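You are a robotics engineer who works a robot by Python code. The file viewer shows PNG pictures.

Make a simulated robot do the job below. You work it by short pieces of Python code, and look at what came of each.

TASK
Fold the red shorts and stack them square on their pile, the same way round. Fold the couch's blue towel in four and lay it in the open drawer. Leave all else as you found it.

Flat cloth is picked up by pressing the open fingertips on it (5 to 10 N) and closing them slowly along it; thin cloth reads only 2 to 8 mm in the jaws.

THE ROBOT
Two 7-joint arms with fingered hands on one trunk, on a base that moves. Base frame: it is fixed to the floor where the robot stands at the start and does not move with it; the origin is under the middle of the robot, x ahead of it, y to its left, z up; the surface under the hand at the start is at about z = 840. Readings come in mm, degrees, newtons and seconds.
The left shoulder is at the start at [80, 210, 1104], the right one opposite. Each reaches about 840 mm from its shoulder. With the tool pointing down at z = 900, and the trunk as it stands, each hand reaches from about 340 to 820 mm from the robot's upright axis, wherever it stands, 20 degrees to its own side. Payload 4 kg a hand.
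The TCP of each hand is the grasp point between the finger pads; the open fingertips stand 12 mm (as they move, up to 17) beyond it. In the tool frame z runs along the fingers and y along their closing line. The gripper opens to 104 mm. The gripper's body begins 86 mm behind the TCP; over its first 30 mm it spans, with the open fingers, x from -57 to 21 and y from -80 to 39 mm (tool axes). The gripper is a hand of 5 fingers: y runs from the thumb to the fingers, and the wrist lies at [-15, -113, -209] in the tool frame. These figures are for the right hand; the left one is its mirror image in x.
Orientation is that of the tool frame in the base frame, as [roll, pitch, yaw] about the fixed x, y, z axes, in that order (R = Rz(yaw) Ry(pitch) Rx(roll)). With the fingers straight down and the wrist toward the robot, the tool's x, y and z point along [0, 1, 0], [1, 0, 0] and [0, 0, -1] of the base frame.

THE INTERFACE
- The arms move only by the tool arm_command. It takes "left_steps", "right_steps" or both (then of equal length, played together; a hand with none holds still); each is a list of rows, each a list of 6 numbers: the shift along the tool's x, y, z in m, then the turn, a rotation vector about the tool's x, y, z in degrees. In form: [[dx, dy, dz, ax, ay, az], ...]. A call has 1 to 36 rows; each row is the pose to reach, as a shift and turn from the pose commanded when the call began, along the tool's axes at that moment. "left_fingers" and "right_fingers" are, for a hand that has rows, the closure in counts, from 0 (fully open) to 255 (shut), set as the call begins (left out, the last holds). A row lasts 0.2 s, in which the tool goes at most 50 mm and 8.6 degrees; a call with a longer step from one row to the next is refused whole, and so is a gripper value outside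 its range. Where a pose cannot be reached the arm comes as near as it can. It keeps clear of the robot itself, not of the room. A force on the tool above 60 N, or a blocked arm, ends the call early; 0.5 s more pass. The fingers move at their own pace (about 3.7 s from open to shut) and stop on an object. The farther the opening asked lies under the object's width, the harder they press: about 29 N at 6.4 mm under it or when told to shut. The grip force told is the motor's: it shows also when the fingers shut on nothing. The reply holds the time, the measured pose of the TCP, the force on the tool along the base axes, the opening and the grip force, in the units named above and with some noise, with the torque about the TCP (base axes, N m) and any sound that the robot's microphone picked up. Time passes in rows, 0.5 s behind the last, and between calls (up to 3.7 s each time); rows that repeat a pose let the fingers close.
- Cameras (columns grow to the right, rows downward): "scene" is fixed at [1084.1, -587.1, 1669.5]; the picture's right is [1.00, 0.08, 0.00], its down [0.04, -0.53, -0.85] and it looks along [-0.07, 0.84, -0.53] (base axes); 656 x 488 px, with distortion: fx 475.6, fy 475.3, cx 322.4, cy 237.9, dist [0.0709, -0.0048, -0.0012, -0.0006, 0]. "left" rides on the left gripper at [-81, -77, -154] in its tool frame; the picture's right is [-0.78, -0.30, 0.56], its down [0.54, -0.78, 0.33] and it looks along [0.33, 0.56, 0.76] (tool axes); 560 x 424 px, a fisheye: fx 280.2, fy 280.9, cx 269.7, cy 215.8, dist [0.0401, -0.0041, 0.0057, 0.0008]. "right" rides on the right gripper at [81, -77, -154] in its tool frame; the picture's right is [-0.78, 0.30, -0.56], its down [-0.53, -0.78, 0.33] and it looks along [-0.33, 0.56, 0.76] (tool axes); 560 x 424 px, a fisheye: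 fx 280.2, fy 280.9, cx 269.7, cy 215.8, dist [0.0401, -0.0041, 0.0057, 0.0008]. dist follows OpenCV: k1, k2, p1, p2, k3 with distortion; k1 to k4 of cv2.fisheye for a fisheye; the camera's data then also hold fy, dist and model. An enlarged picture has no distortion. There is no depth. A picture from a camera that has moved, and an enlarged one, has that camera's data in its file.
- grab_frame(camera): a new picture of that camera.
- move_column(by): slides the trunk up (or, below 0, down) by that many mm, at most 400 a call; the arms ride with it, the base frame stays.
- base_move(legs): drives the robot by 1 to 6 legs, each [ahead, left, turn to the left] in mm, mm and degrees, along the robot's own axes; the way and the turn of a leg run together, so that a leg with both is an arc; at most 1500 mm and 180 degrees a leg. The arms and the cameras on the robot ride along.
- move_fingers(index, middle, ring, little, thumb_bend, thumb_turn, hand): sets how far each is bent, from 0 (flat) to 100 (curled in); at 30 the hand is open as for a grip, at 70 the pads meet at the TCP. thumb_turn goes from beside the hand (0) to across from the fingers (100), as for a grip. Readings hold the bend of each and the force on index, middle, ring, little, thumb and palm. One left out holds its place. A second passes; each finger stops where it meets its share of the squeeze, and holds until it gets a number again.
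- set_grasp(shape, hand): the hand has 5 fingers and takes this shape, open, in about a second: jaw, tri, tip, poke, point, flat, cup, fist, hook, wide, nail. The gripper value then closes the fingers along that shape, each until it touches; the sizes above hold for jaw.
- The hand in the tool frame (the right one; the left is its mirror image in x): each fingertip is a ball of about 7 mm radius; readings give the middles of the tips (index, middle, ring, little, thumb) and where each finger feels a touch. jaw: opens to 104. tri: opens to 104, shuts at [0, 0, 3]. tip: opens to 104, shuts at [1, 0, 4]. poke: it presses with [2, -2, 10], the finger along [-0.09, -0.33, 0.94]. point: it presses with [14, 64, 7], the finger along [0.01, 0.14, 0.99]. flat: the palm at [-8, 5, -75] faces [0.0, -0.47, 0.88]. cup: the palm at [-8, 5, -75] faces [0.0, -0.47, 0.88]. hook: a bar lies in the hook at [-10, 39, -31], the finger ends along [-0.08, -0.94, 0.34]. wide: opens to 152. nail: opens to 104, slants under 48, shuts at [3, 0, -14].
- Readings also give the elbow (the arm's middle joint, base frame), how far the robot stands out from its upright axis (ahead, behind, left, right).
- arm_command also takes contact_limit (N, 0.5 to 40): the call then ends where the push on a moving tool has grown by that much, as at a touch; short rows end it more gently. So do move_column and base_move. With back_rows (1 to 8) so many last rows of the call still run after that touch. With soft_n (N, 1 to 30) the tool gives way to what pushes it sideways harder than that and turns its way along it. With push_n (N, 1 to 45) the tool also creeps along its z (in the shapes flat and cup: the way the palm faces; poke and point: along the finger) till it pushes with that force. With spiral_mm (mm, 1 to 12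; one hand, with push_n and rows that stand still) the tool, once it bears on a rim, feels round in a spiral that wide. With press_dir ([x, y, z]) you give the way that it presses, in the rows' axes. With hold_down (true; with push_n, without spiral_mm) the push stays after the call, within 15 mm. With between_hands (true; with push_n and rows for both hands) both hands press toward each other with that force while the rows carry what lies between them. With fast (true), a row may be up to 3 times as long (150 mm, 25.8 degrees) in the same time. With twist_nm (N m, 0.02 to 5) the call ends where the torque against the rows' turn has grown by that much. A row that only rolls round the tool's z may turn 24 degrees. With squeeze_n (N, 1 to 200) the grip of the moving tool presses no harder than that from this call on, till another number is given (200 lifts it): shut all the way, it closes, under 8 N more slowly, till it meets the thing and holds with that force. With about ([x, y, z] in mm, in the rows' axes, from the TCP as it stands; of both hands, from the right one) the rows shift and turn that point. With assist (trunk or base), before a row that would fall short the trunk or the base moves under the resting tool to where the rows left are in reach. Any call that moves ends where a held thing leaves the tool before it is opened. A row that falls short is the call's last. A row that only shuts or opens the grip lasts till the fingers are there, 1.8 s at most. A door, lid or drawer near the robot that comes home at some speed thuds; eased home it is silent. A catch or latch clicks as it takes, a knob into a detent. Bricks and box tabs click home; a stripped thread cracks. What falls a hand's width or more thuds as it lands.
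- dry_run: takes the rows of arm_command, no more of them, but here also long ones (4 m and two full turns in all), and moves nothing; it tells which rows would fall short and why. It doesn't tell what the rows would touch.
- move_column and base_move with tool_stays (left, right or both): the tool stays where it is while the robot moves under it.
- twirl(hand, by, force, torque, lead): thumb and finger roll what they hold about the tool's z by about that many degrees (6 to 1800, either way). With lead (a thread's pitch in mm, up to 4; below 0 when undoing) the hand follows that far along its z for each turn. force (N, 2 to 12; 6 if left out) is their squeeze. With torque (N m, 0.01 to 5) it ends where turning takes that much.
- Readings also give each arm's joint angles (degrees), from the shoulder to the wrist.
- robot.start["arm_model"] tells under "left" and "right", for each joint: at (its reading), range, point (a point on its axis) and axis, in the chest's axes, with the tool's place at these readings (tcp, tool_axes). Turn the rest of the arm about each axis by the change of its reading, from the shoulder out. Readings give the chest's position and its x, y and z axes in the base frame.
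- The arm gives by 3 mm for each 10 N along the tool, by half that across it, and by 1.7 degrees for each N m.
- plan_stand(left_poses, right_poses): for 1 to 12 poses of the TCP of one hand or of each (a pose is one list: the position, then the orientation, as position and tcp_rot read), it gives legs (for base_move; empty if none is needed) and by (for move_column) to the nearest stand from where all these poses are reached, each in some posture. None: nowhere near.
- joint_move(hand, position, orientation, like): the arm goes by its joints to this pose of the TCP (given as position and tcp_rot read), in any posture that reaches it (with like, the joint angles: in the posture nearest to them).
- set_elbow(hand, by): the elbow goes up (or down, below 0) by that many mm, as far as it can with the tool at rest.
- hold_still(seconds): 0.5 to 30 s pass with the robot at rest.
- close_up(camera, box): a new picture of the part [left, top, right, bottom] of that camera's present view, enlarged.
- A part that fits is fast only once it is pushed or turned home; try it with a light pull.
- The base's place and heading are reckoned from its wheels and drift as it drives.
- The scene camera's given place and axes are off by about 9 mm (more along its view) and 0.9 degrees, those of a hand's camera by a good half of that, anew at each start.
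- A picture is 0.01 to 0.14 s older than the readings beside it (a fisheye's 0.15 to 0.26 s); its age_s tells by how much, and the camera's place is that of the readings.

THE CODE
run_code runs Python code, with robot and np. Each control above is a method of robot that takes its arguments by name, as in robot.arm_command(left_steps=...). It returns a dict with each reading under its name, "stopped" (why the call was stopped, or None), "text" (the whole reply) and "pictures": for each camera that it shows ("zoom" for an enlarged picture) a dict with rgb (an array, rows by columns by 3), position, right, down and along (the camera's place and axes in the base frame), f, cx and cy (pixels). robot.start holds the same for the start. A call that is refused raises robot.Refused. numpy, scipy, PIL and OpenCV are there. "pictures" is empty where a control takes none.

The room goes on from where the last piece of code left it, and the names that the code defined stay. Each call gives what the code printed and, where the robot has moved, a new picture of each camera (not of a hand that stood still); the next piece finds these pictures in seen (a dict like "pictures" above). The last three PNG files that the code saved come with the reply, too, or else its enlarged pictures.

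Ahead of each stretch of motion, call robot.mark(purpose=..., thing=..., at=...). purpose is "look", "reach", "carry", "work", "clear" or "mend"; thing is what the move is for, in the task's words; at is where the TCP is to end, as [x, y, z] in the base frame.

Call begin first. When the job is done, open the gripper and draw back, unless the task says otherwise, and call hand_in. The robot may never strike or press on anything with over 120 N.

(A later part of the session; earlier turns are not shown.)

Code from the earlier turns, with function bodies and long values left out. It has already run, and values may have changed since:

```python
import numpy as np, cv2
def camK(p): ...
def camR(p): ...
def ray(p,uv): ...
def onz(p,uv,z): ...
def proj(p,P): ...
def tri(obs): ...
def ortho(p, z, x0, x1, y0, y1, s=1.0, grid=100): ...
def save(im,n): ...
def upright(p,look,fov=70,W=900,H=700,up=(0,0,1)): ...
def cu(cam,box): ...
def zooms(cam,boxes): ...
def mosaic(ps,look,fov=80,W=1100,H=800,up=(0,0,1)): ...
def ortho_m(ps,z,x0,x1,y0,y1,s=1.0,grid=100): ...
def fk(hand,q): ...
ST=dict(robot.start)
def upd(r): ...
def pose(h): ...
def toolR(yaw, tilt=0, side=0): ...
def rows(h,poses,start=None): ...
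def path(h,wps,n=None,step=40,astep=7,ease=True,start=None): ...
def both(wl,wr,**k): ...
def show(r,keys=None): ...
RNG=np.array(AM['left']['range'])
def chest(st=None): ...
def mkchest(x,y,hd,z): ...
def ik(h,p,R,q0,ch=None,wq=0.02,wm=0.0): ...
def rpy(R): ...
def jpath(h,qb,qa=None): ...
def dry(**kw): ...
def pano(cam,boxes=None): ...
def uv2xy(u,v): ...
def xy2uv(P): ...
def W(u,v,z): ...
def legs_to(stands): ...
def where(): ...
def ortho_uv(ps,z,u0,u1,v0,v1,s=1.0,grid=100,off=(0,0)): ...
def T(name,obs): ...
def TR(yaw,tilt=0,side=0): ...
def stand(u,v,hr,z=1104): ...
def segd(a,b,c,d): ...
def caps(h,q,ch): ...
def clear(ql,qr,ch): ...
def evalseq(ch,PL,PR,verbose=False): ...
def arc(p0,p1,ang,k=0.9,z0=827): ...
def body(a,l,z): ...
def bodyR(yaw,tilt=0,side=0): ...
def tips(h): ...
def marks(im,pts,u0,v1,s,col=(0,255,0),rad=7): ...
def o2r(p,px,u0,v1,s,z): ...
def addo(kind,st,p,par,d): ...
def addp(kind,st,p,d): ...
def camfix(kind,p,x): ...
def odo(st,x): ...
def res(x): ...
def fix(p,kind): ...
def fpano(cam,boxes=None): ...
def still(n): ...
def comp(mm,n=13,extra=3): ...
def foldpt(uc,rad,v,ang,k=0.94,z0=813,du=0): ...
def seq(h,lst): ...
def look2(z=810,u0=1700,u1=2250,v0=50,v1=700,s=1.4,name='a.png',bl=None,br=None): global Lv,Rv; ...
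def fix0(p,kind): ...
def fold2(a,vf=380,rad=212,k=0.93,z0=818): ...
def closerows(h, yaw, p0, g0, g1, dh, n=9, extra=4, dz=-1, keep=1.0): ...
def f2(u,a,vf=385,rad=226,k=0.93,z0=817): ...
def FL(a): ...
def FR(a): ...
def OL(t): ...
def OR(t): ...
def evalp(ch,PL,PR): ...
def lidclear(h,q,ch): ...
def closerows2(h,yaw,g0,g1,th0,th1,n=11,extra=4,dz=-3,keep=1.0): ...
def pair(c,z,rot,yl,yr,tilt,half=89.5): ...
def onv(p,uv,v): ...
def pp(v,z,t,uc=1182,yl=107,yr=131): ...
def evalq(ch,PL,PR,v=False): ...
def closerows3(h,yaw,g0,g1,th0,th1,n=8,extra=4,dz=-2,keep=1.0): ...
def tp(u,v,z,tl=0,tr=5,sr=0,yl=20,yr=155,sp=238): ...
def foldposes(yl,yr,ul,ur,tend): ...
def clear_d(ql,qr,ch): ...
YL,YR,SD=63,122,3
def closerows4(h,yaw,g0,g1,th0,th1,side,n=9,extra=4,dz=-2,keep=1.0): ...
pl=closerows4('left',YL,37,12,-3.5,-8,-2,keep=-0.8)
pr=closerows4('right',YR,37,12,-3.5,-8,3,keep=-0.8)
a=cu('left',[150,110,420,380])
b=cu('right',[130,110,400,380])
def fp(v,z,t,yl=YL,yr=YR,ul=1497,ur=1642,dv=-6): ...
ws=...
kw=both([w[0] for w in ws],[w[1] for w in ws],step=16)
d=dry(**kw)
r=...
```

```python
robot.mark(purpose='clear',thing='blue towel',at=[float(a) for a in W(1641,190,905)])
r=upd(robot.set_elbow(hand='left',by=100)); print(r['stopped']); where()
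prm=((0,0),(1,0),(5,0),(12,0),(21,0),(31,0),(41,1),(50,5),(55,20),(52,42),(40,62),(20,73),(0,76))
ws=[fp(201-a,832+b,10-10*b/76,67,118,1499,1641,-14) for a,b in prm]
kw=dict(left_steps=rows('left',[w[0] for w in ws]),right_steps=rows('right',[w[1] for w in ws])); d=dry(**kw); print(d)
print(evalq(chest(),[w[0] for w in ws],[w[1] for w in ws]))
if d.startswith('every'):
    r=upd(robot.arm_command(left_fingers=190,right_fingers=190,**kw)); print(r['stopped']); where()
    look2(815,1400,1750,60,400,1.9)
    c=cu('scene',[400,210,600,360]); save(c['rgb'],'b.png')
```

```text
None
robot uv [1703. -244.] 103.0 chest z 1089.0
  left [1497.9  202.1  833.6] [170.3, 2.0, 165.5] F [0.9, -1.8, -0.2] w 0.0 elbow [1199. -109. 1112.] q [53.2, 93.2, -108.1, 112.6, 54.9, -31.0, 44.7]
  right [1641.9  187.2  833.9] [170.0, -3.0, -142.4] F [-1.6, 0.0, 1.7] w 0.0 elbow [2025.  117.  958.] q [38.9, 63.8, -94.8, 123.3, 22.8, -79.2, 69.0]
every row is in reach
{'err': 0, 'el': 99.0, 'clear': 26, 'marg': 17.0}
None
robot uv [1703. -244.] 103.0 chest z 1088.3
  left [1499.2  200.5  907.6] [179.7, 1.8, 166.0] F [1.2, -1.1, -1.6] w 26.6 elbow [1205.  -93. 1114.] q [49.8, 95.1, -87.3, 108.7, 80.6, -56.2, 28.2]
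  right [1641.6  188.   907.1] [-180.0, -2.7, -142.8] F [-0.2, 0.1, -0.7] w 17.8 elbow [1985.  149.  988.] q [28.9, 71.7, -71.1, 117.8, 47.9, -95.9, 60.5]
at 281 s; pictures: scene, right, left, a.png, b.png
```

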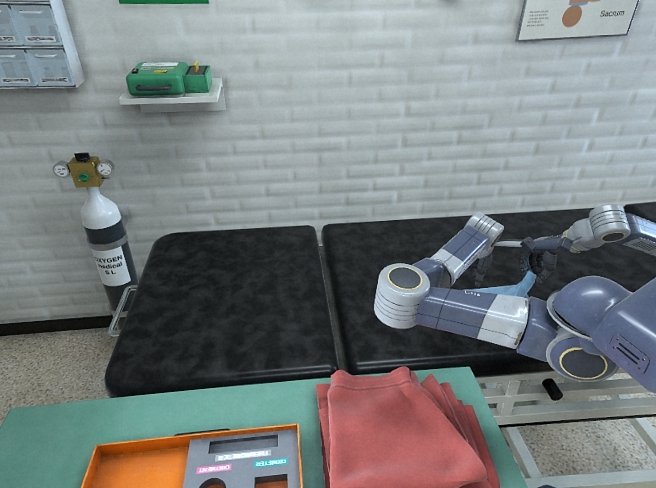

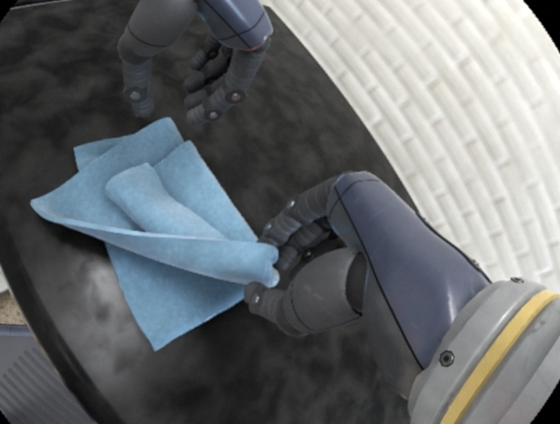

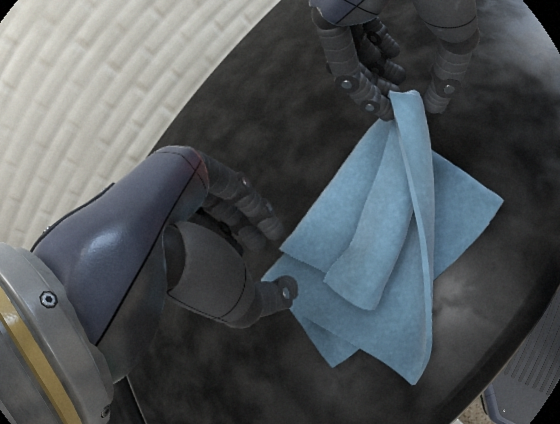

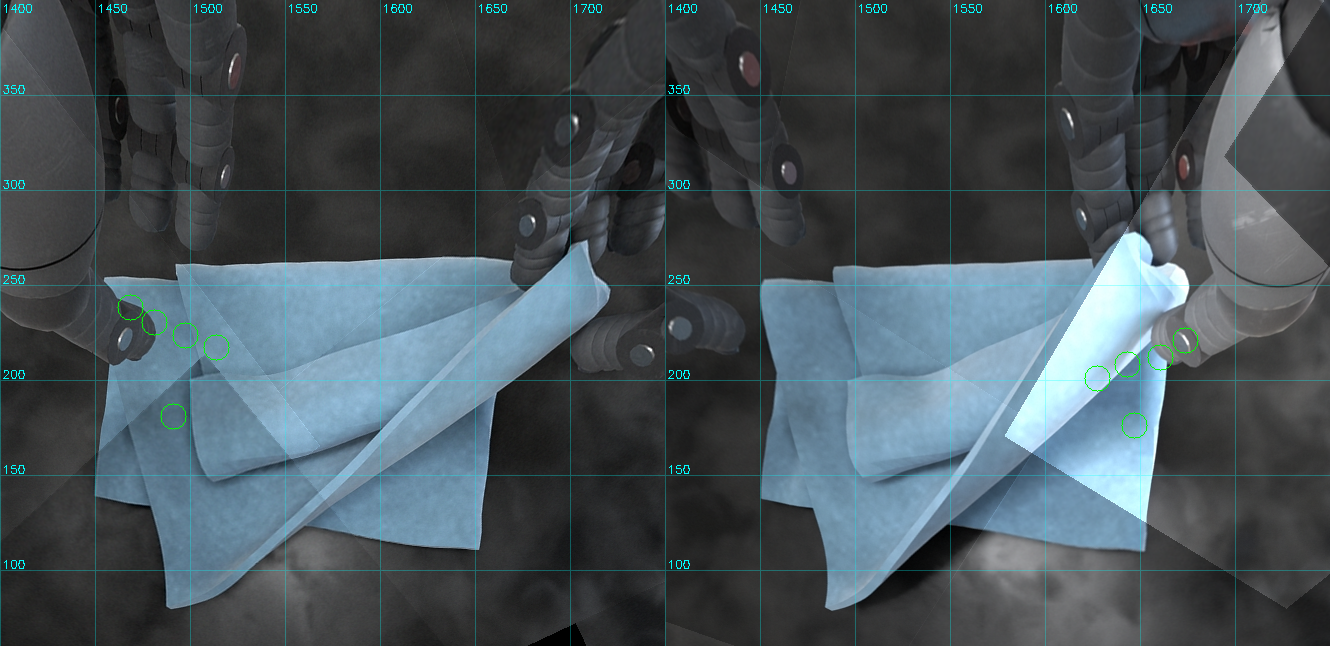

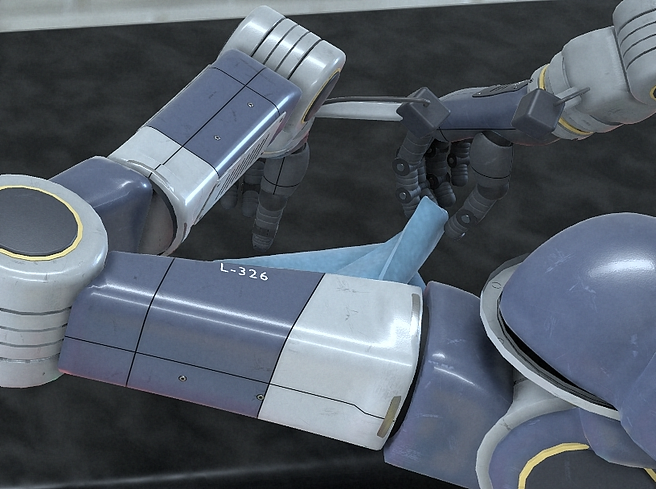

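```python
for h in('left','right'): print(ST[h+'_fingertips'],ST[h+'_gripper_force'],ST[h+'_finger forces'],xy2uv(tips(h)).round())
a=cu('left',[250,70,520,400]); b=cu('right',[20,100,330,370]); save(cv2.resize(a['rgb'],None,fx=1.6,fy=1.6,interpolation=cv2.INTER_CUBIC),'a.png'); save(cv2.resize(b['rgb'],None,fx=1.8,fy=1.8,interpolation=cv2.INTER_CUBIC),'b.png')
c=cu('left',[350,50,470,170]); d=cu('right',[210,200,330,320]); save(np.hstack([c['rgb'],d['rgb']]),'c.png')
```

```text
[[-6.4, 21.2, 4.1], [10.9, 20.3, 4.6], [28.4, 20.5, 0.2], [42.6, 22.7, -11.9], [0.0, -21.0, 3.3]] 0.0 [0.1, 0.0, 0.0, 0.0, 0.0, 0.1] [[1514.  218.  904.]
 [1497.  223.  903.]
 [1481.  230.  907.]
 [1469.  238.  918.]
 [1491.  181.  904.]]
[[6.2, 18.1, 3.8], [-11.2, 17.0, 4.5], [-28.2, 12.4, 0.3], [-43.4, 13.9, -11.9], [0.8, -13.0, 2.1]] 0.3 [0.0, 0.0, 0.1, 0.0, 0.0, 0.0] [[1627.  201.  904.]
 [1643.  208.  902.]
 [1661.  212.  905.]
 [1674.  221.  917.]
 [1647.  176.  905.]]
at 281 s; pictures: a.png, b.png, c.png
```

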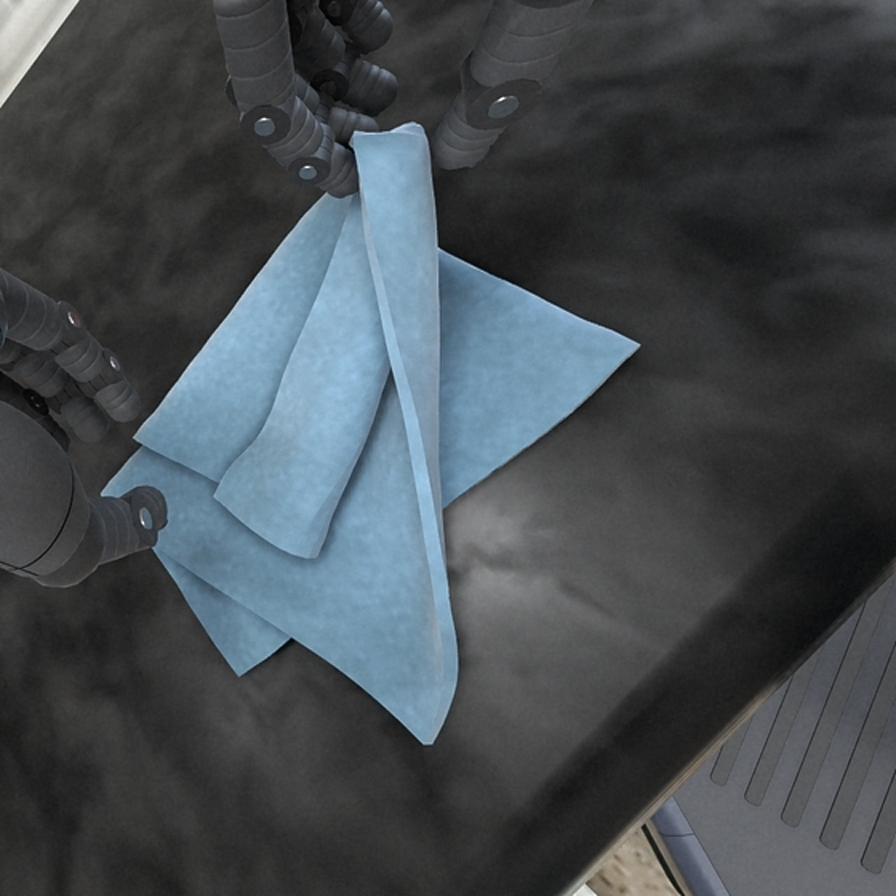

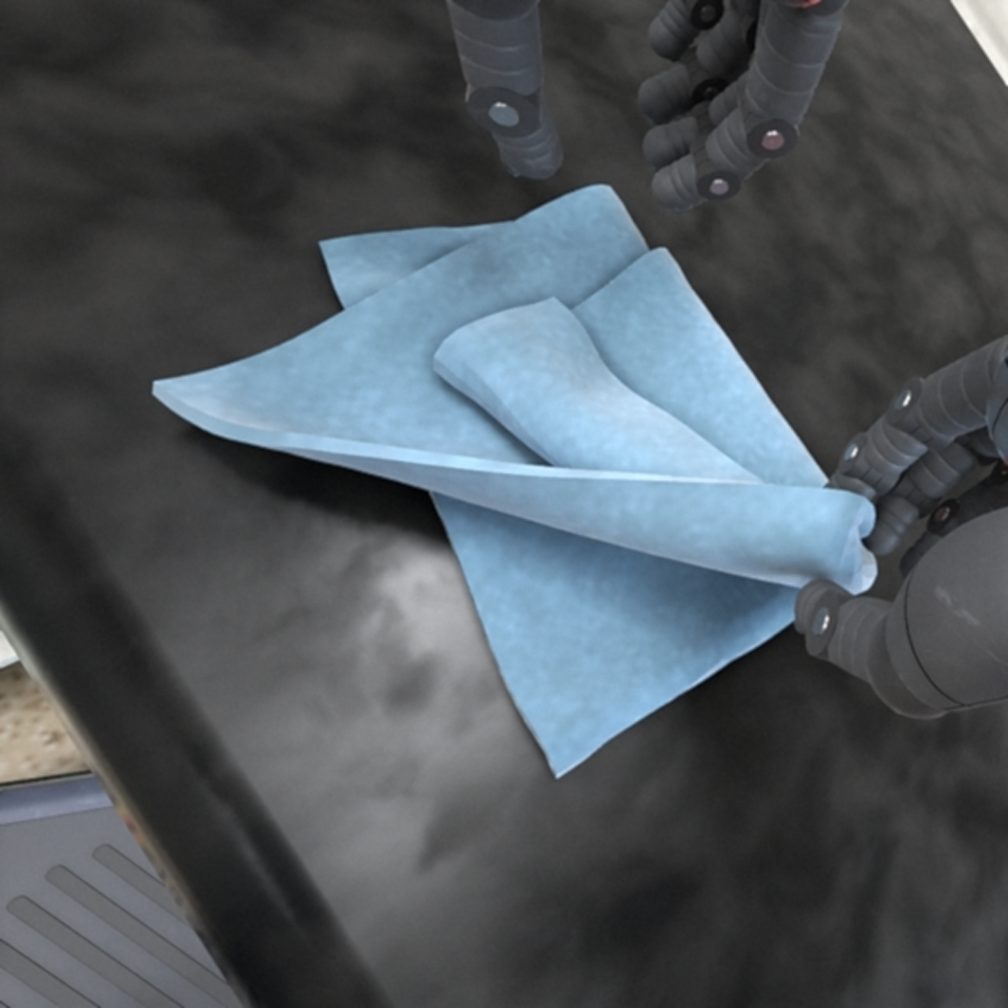

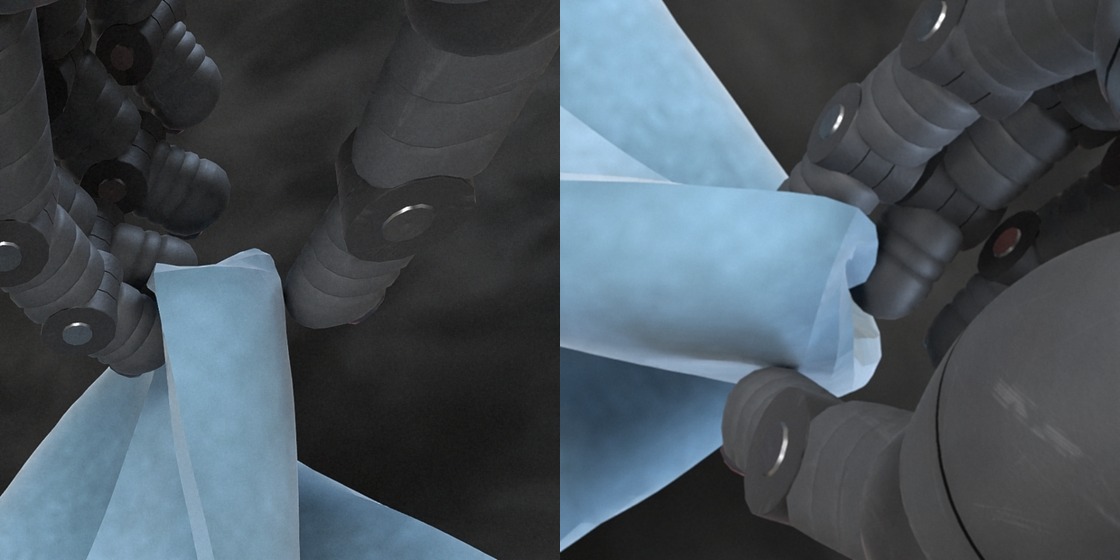

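```python
A=fix(a,'left'); B=fix(b,'right')
sa,sb=1.6,1.8
def o(pa,pb): return [(A,(pa[0]/sa,pa[1]/sa)),(B,(pb[0]/sb,pb[1]/sb))]
T('L3 corner',o((430,744),(154,384)))
T('L4 flap corner',o((216,495),(555,298)))
T('L4 bend left',o((314,557),(436,358)))
T('L4 fold left',o((135,438),(662,249)))
T('L3 fold left',o((101,494),(606,186)))
T('L2 near left',o((241,675),(320,242)))
T('near right',o((640,345),(557,777)))
l=fix(cu('left',[340,200,560,424]),'left'); r_=fix(cu('right',[0,180,240,424]),'right')
Lv=fpano('left'); Rv=fpano('right')
save(np.hstack([ortho_uv(Lv+[l],803,1400,1750,-40,300,1.9,50),ortho_uv(Rv+[r_],803,1400,1750,-40,300,1.9,50)]),'a.png')
print(RNG)
```

```text
L3 corner [1492.   81.  828.] [0.1, 0.1]
L4 flap corner [1503.  193.  830.] [0.0, 0.0]
L4 bend left [1513.  144.  834.] [0.5, 0.5]
L4 fold left [1495.  251.  827.] [0.6, 0.6]
L3 fold left [1459.  245.  827.] [0.9, 0.9]
L2 near left [1451.  138.  815.] [0.2, 0.2]
near right [1652.  111.  813.] [0.3, 0.3]
[[-107.  107.]
 [ -66.  124.]
 [-147.  147.]
 [   2.  147.]
 [-164.  164.]
 [-115.  115.]
 [-172.  172.]]
at 281 s; pictures: a.png
```

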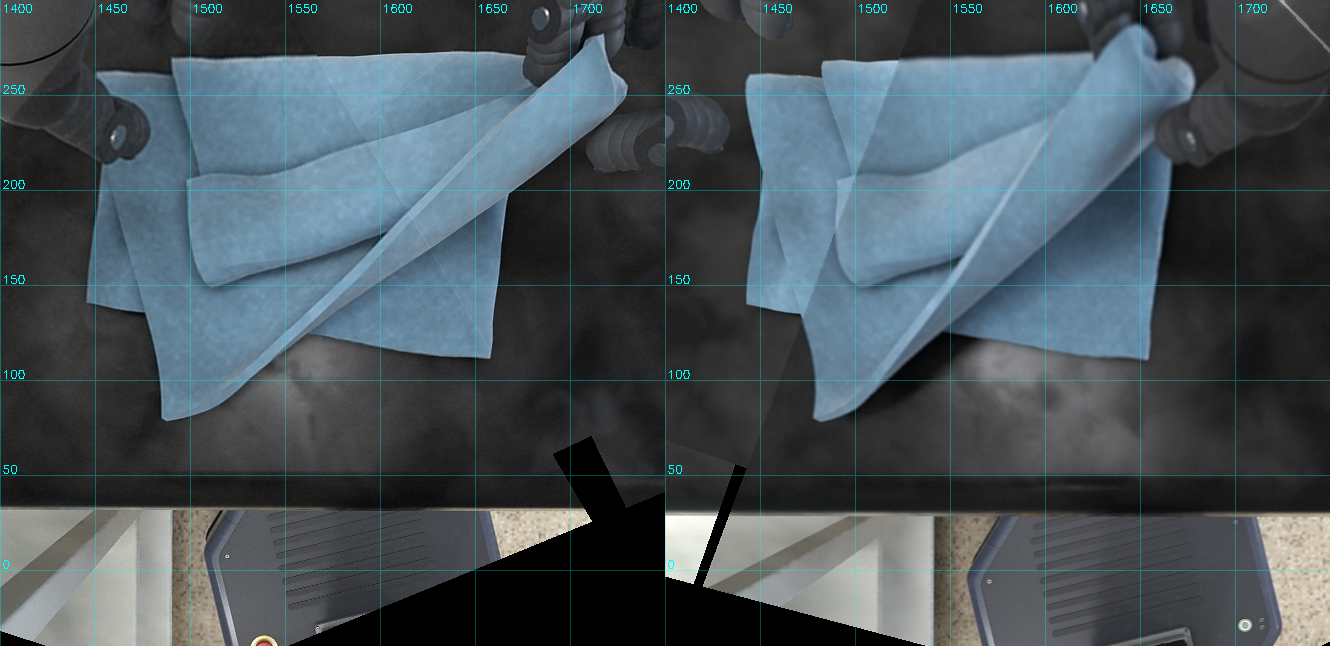

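```python
wl=[(W(1502,165,895),TR(68,1,-2)),(W(1513,139,868),TR(75,2,-2)),(W(1523,135,848),TR(80,3,-2)),(W(1524,136,829),TR(80,3,-2))]
pl=path('left',wl,n=15); pr=[pose('right')]*15
print(evalq(chest(),pl[::2],pr[::2]))
kw=dict(left_steps=rows('left',pl),right_steps=still(15)); d=dry(**kw); print(d)
if d.startswith('every'):
    robot.mark(purpose='mend',thing='blue towel',at=[float(a) for a in wl[-1][0]])
    r=upd(robot.arm_command(left_fingers=0,right_fingers=255,**kw)); print(r['stopped']); where()
    for h in('left','right'): print(ST[h+'_finger forces'],xy2uv(tips(h)).round())
    a=cu('left',[150,110,450,410]); b=cu('right',[20,70,330,380]); save(np.hstack([cv2.resize(a['rgb'],(700,700)),cv2.resize(b['rgb'],(700,700))]),'b.png')
```

```text
{'err': 0, 'el': 99.0, 'clear': 24, 'marg': 19.9}
every row is in reach
None
robot uv [1703. -244.] 103.0 chest z 1089.0
  left [1523.5  136.6  829.3] [177.0, 2.0, 178.9] F [0.9, -1.0, -0.7] w 102.2 elbow [1204.  -97. 1060.] q [50.7, 83.7, -102.5, 126.5, 42.2, -61.4, 65.8]
  right [1641.5  188.   907. ] [179.9, -2.7, -142.9] F [0.0, -0.1, -1.3] w 7.3 elbow [1985.  149.  988.] q [28.9, 71.6, -71.3, 117.8, 47.8, -95.8, 60.6]
[0.1, 0.0, 0.0, 0.0, 0.0, 0.1] [[1540.  193.  829.]
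 [1523.  197.  827.]
 [1507.  201.  832.]
 [1490.  199.  850.]
 [1512.   78.  824.]]
[0.0, 0.1, 0.1, 0.0, 0.0, 0.0] [[1627.  196.  903.]
 [1647.  202.  904.]
 [1663.  207.  904.]
 [1675.  216.  918.]
 [1640.  184.  907.]]
at 284 s; pictures: scene, right, left, b.png
```

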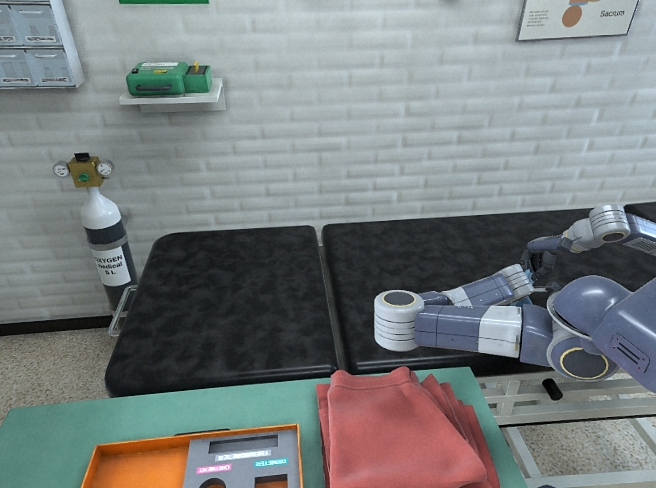

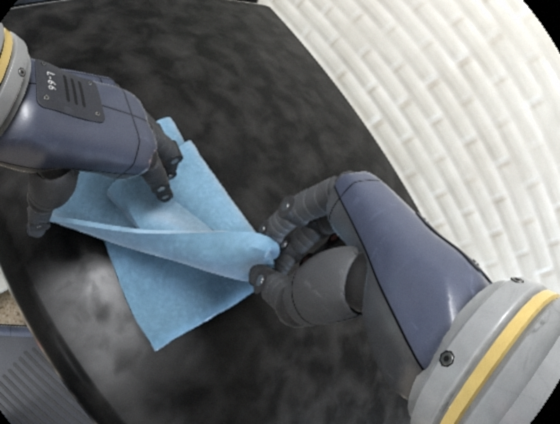

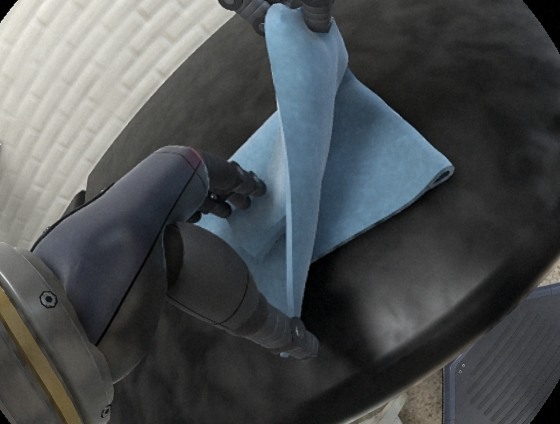

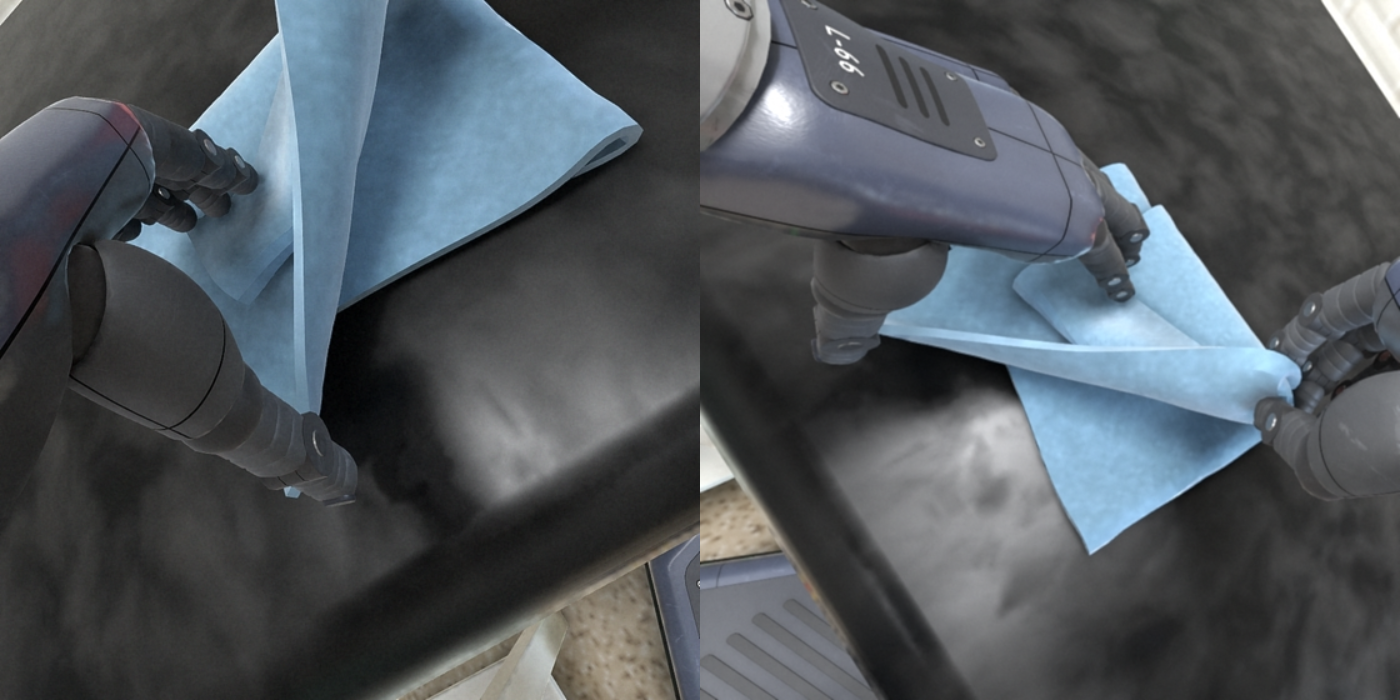

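```python
pl=[(W(1524+2*t,136+12*t,827),TR(80,4+3*t,-2)) for t in np.minimum(1,np.arange(1,20)/16)]
kw=dict(left_steps=rows('left',pl)); d=dry(**kw); print(d)
r=upd(robot.arm_command(left_fingers=255,**kw)); print(r['stopped']); where()
for h in('left',): print(ST[h+'_finger forces'],ST[h+'_fingertips'],xy2uv(tips(h)).round())
a=cu('left',[150,110,450,410]); b=cu('right',[20,70,330,380]); save(np.hstack([cv2.resize(a['rgb'],(700,700)),cv2.resize(b['rgb'],(700,700))]),'b.png')
```

```text
every row is in reach
None
robot uv [1703. -244.] 103.0 chest z 1089.0
  left [1526.5  147.3  828. ] [173.0, 2.1, 179.0] F [3.9, 0.8, 1.6] w 11.2 elbow [1204. -102. 1045.] q [51.4, 80.7, -104.0, 126.5, 35.0, -60.2, 67.4]
  right [1641.4  187.9  906.6] [-180.0, -2.8, -142.8] F [-1.3, -0.8, -2.4] w 7.0 elbow [1985.  149.  988.] q [28.9, 71.6, -71.4, 117.8, 47.7, -95.7, 60.5]
[0.1, 0.0, 0.0, 0.1, 0.1, 0.0] [[-6.3, 13.3, 4.1], [10.4, 12.5, 5.1], [28.0, 4.2, 0.2], [43.2, 4.7, -11.4], [-1.1, -17.4, 2.5]] [[1535.  160.  826.]
 [1519.  162.  824.]
 [1500.  156.  827.]
 [1484.  158.  838.]
 [1525.  130.  823.]]
at 288 s; pictures: scene, left, b.png
```

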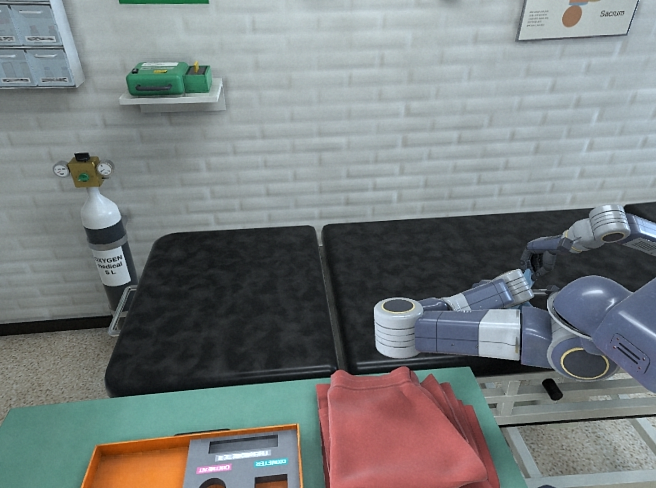

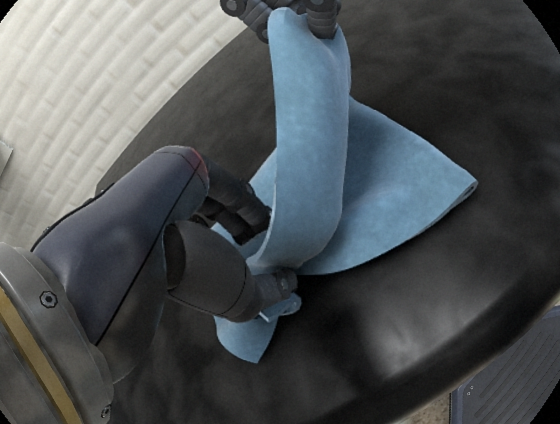

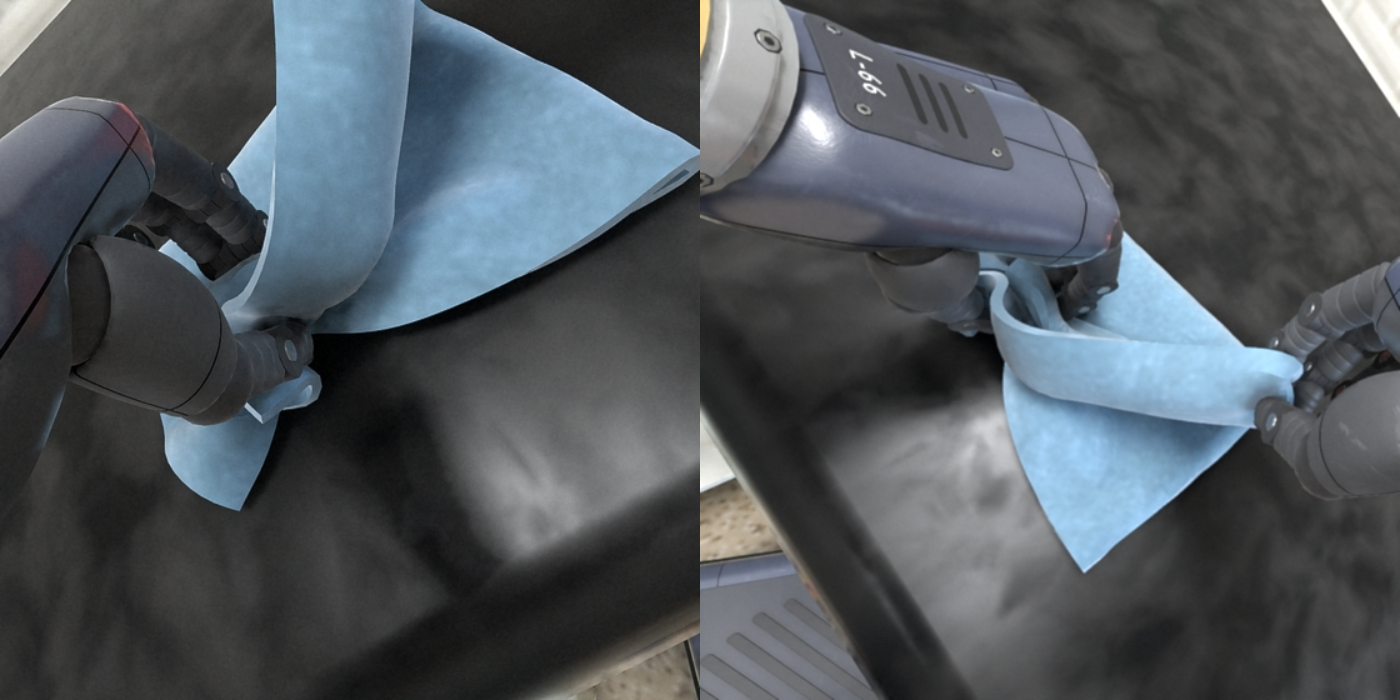

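```python
wl=[(W(1522,156,850),TR(76,5,-2)),(W(1508,185,885),TR(68,2,-2)),(W(1497,205,907),TR(65,0,-2))]
pl=path('left',wl,step=16); print(evalq(chest(),pl[::2],[pose('right')]*len(pl[::2])))
kw=dict(left_steps=rows('left',pl)); d=dry(**kw); print(d)
if d.startswith('every'):
    robot.mark(purpose='mend',thing='blue towel',at=[float(a) for a in wl[-1][0]])
    r=upd(robot.arm_command(**kw)); print(r['stopped']); where()
    look2(808,1400,1750,40,380,1.9)
    a=cu('left',[200,50,540,390]); b=cu('right',[0,50,340,390]); save(np.hstack([cv2.resize(a['rgb'],(700,700)),cv2.resize(b['rgb'],(700,700))]),'b.png')
```

```text
{'err': 0, 'el': 99.0, 'clear': 20, 'marg': 21.7}
every row is in reach
None
robot uv [1703. -244.] 103.0 chest z 1089.5
  left [1497.5  204.7  906.1] [-179.9, 1.6, 163.7] F [1.2, 0.0, -1.7] w 3.5 elbow [1207.  -92. 1131.] q [49.4, 98.0, -90.0, 106.9, 84.8, -52.5, 24.1]
  right [1641.5  188.1  907.1] [179.9, -2.7, -142.9] F [-1.0, 0.6, -1.0] w 7.0 elbow [1986.  149.  989.] q [29.0, 71.6, -71.4, 117.8, 47.7, -95.7, 60.6]
at 292 s; pictures: scene, left, a.png, b.png
```

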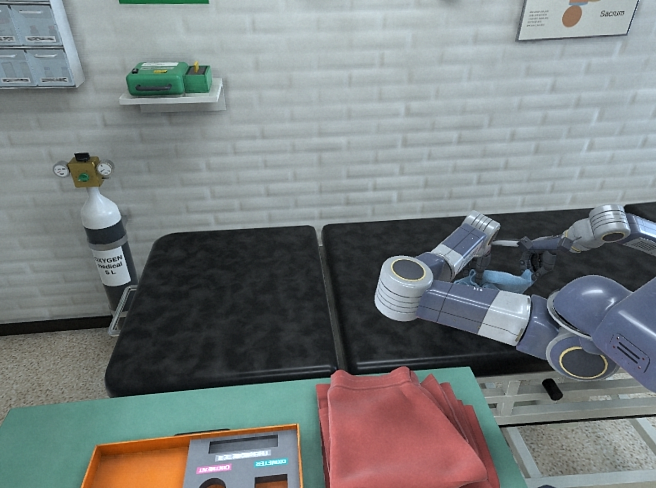

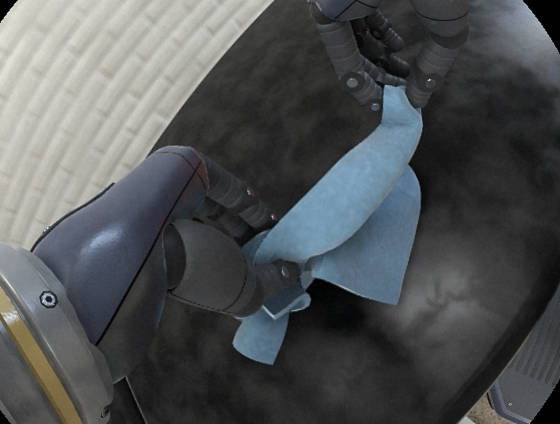

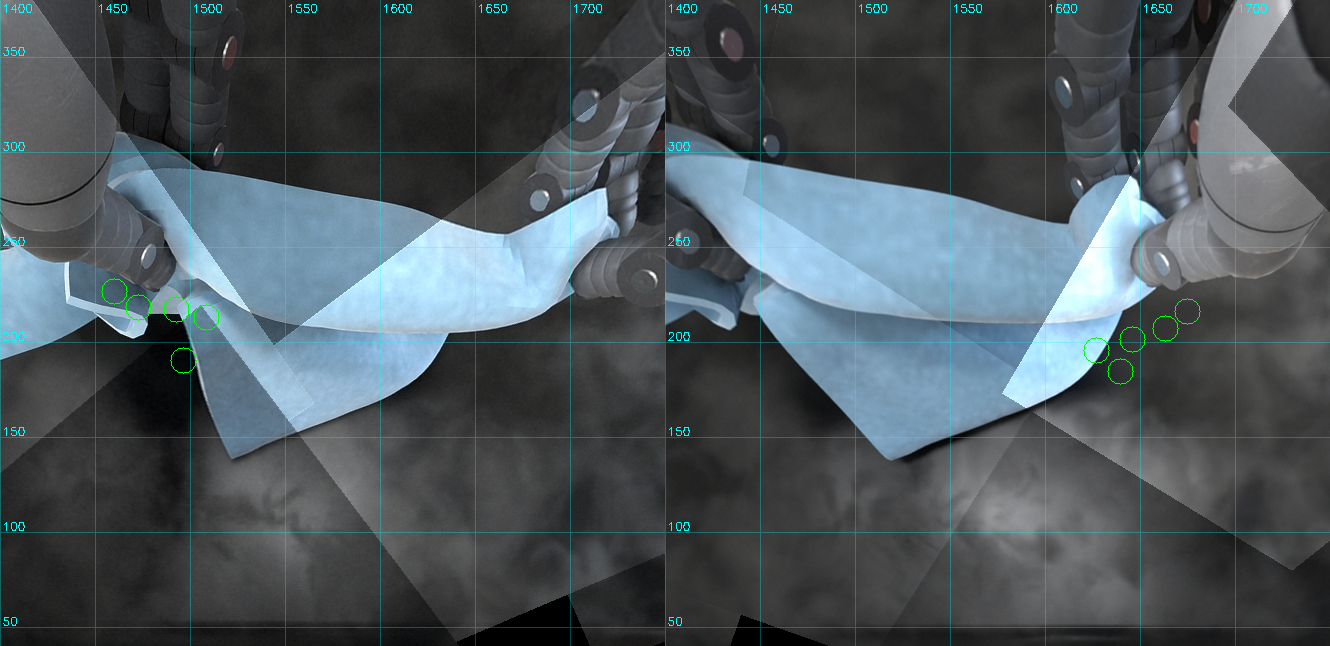

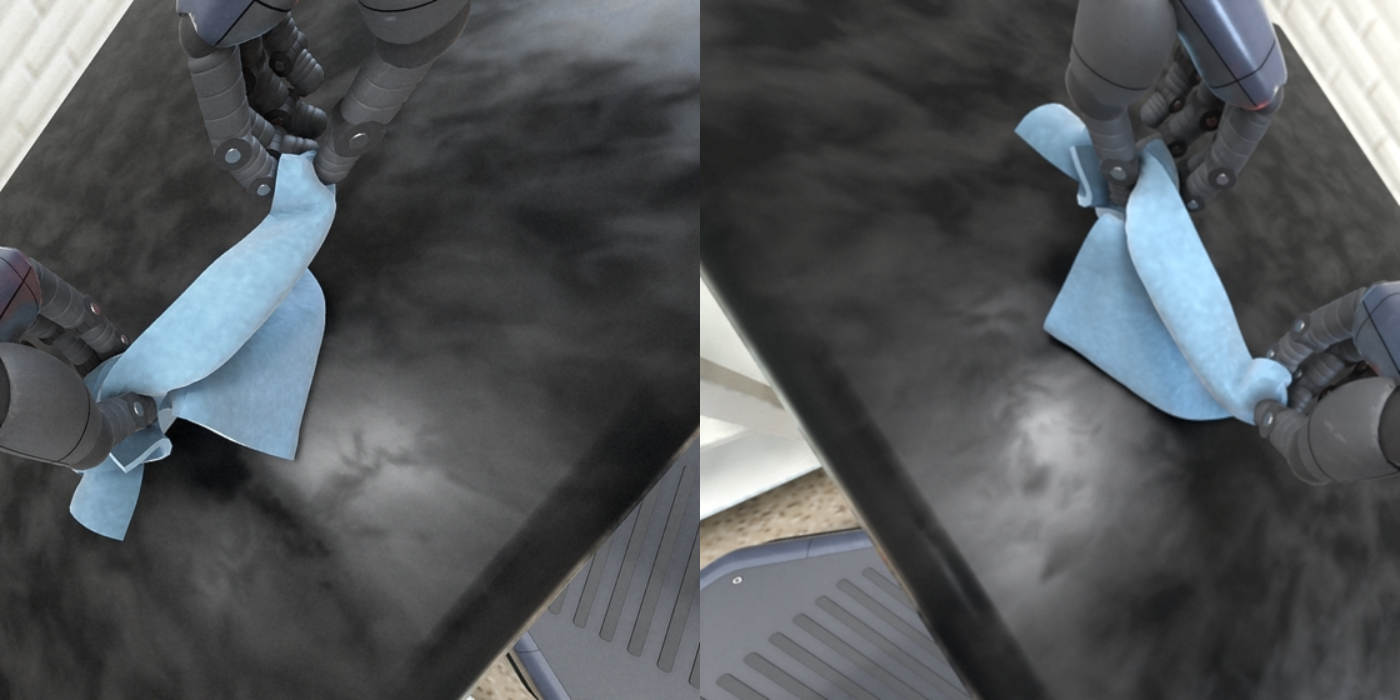

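```python
for h in('left',): print(ST[h+'_finger forces'],ST[h+'_fingertips'],xy2uv(tips(h)).round()); print([(k,ST[k]) for k in ST if k.startswith('left')])
a=cu('left',[220,210,380,370]); b=cu('right',[135,40,255,160]); save(np.hstack([cv2.resize(a['rgb'],(700,700),interpolation=cv2.INTER_CUBIC),cv2.resize(b['rgb'],(700,700),interpolation=cv2.INTER_CUBIC)]),'b.png')
c=cu('scene',[455,240,555,315]); save(cv2.resize(c['rgb'],None,fx=1.6,fy=1.6,interpolation=cv2.INTER_CUBIC),'c.png')
```

```text
[0.0, 0.1, 0.0, 0.0, 0.0, 0.0] [[-6.3, 12.2, 4.4], [9.8, 9.4, 4.4], [28.3, 1.8, 1.3], [42.9, 4.0, -12.2], [-4.8, -13.4, 2.7]] [[1508.  213.  902.]
 [1493.  217.  901.]
 [1473.  218.  904.]
 [1460.  227.  917.]
 [1496.  190.  904.]]
[('left_position', [1447.0, 436.4, 906.1]), ('left_tcp_rot', [-179.9, 1.6, 163.7]), ('left_contact_force', [1.2, 0.0, -1.7]), ('left_moment', [0.09, 0.2, -0.01]), ('left_width', 3.5), ('left_gripper_force', 28.6), ('left_shape', 'jaw'), ('left_bend', [65.0, 68.0, 71.0, 71.0, 66.0, 99.0]), ('left_finger forces', [0.0, 0.1, 0.0, 0.0, 0.0, 0.0]), ('left_fingertips', [[-6.3, 12.2, 4.4], [9.8, 9.4, 4.4], [28.3, 1.8, 1.3], [42.9, 4.0, -12.2], [-4.8, -13.4, 2.7]]), ('left_joint angles', [49.4, 98.0, -90.0, 106.9, 84.8, -52.5, 24.1]), ('left_elbow', [1207.0, 98.0, 1131.0]), ("left joints allow a turn about the tool's z of", [170.0, 0.0]), ('left_mean force', [3.69, 1.02, 1.86]), ('left_touch', [None, [15.1, 34.8, 11.6], None, None, None])]
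at 292 s; pictures: b.png, c.png
```

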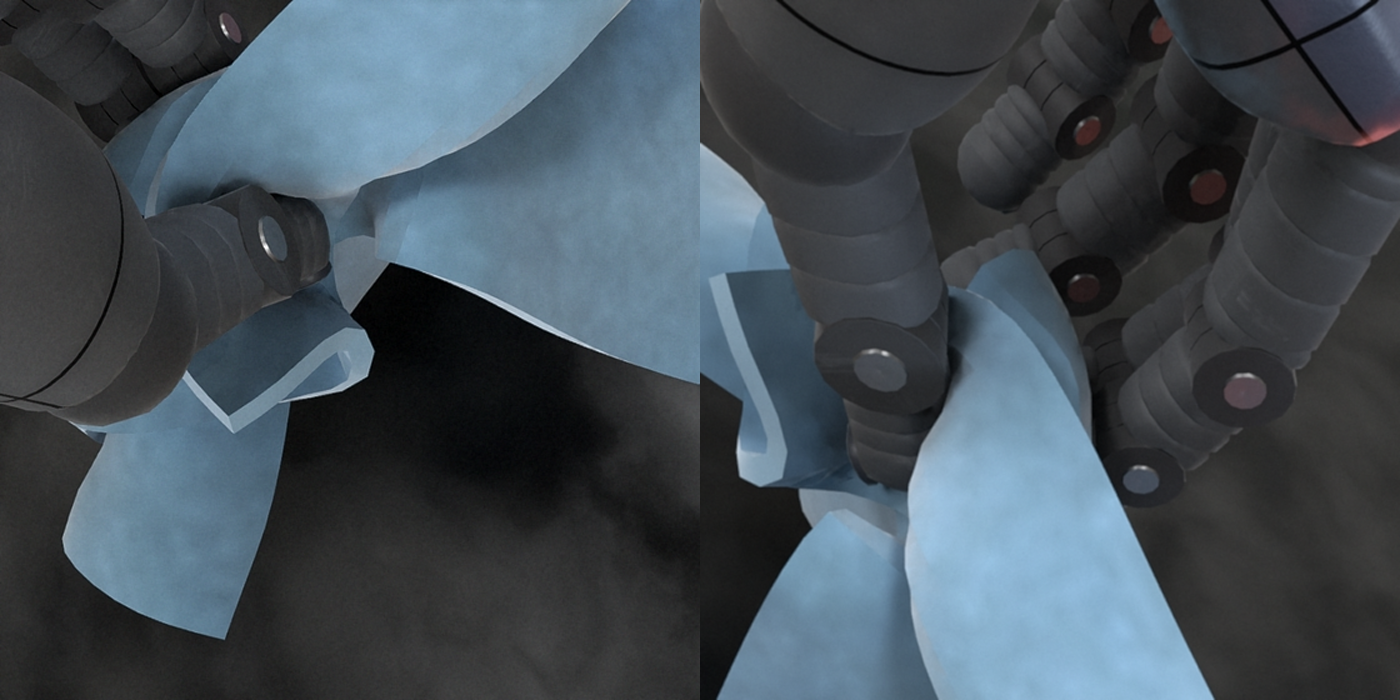

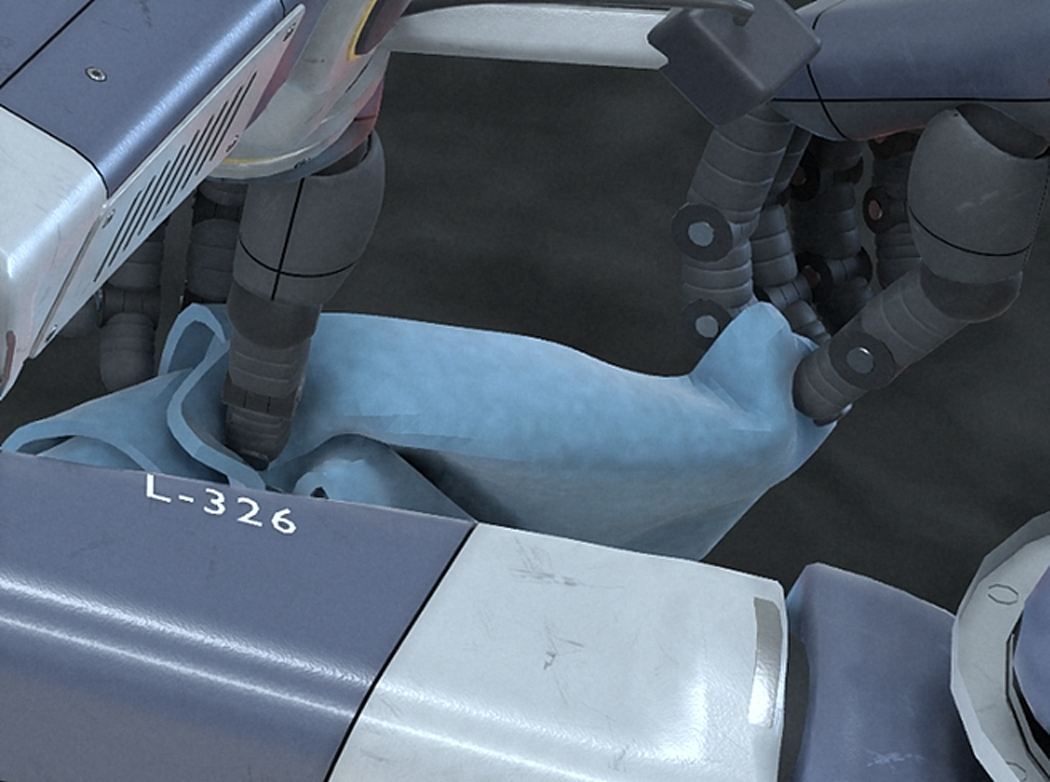

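```python
robot.mark(purpose='mend',thing='blue towel',at=[float(a) for a in W(1497,205,930)])
pl=path('left',[(W(1497,205,930),TR(65,0,-2))],n=6); pr=path('right',[(W(1641,190,930),TR(118,0,3))],n=6)
r=upd(robot.arm_command(left_steps=rows('left',pl),right_steps=rows('right',pr),left_fingers=220)); print(r['stopped']); where(); print(ST['left_fingertips'],ST['left_gripper_force'])
a=cu('left',[200,100,480,380]); b=cu('right',[60,40,340,320]); save(np.hstack([cv2.resize(a['rgb'],(700,700),interpolation=cv2.INTER_CUBIC),cv2.resize(b['rgb'],(700,700),interpolation=cv2.INTER_CUBIC)]),'b.png')
c=cu('scene',[445,225,565,315]); save(cv2.resize(c['rgb'],None,fx=1.4,fy=1.4,interpolation=cv2.INTER_CUBIC),'c.png')
```

```text
None
robot uv [1703. -244.] 103.0 chest z 1089.4
  left [1497.   205.6  930.3] [179.9, 2.2, 164.2] F [1.1, -0.6, -3.0] w 14.7 elbow [1209.  -95. 1143.] q [49.8, 100.5, -86.8, 106.1, 89.2, -54.5, 23.1]
  right [1641.5  189.9  929.7] [-179.7, -3.1, -142.9] F [0.4, -0.3, -0.6] w 7.0 elbow [1980.  155. 1001.] q [27.6, 74.3, -67.0, 116.6, 51.6, -98.3, 60.0]
[[-6.3, 14.0, 4.0], [11.7, 15.8, 3.8], [28.3, 10.5, -0.2], [43.1, 12.8, -11.8], [1.1, -12.8, 1.6]] 9.0
at 295 s; pictures: scene, right, left, b.png, c.png
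```

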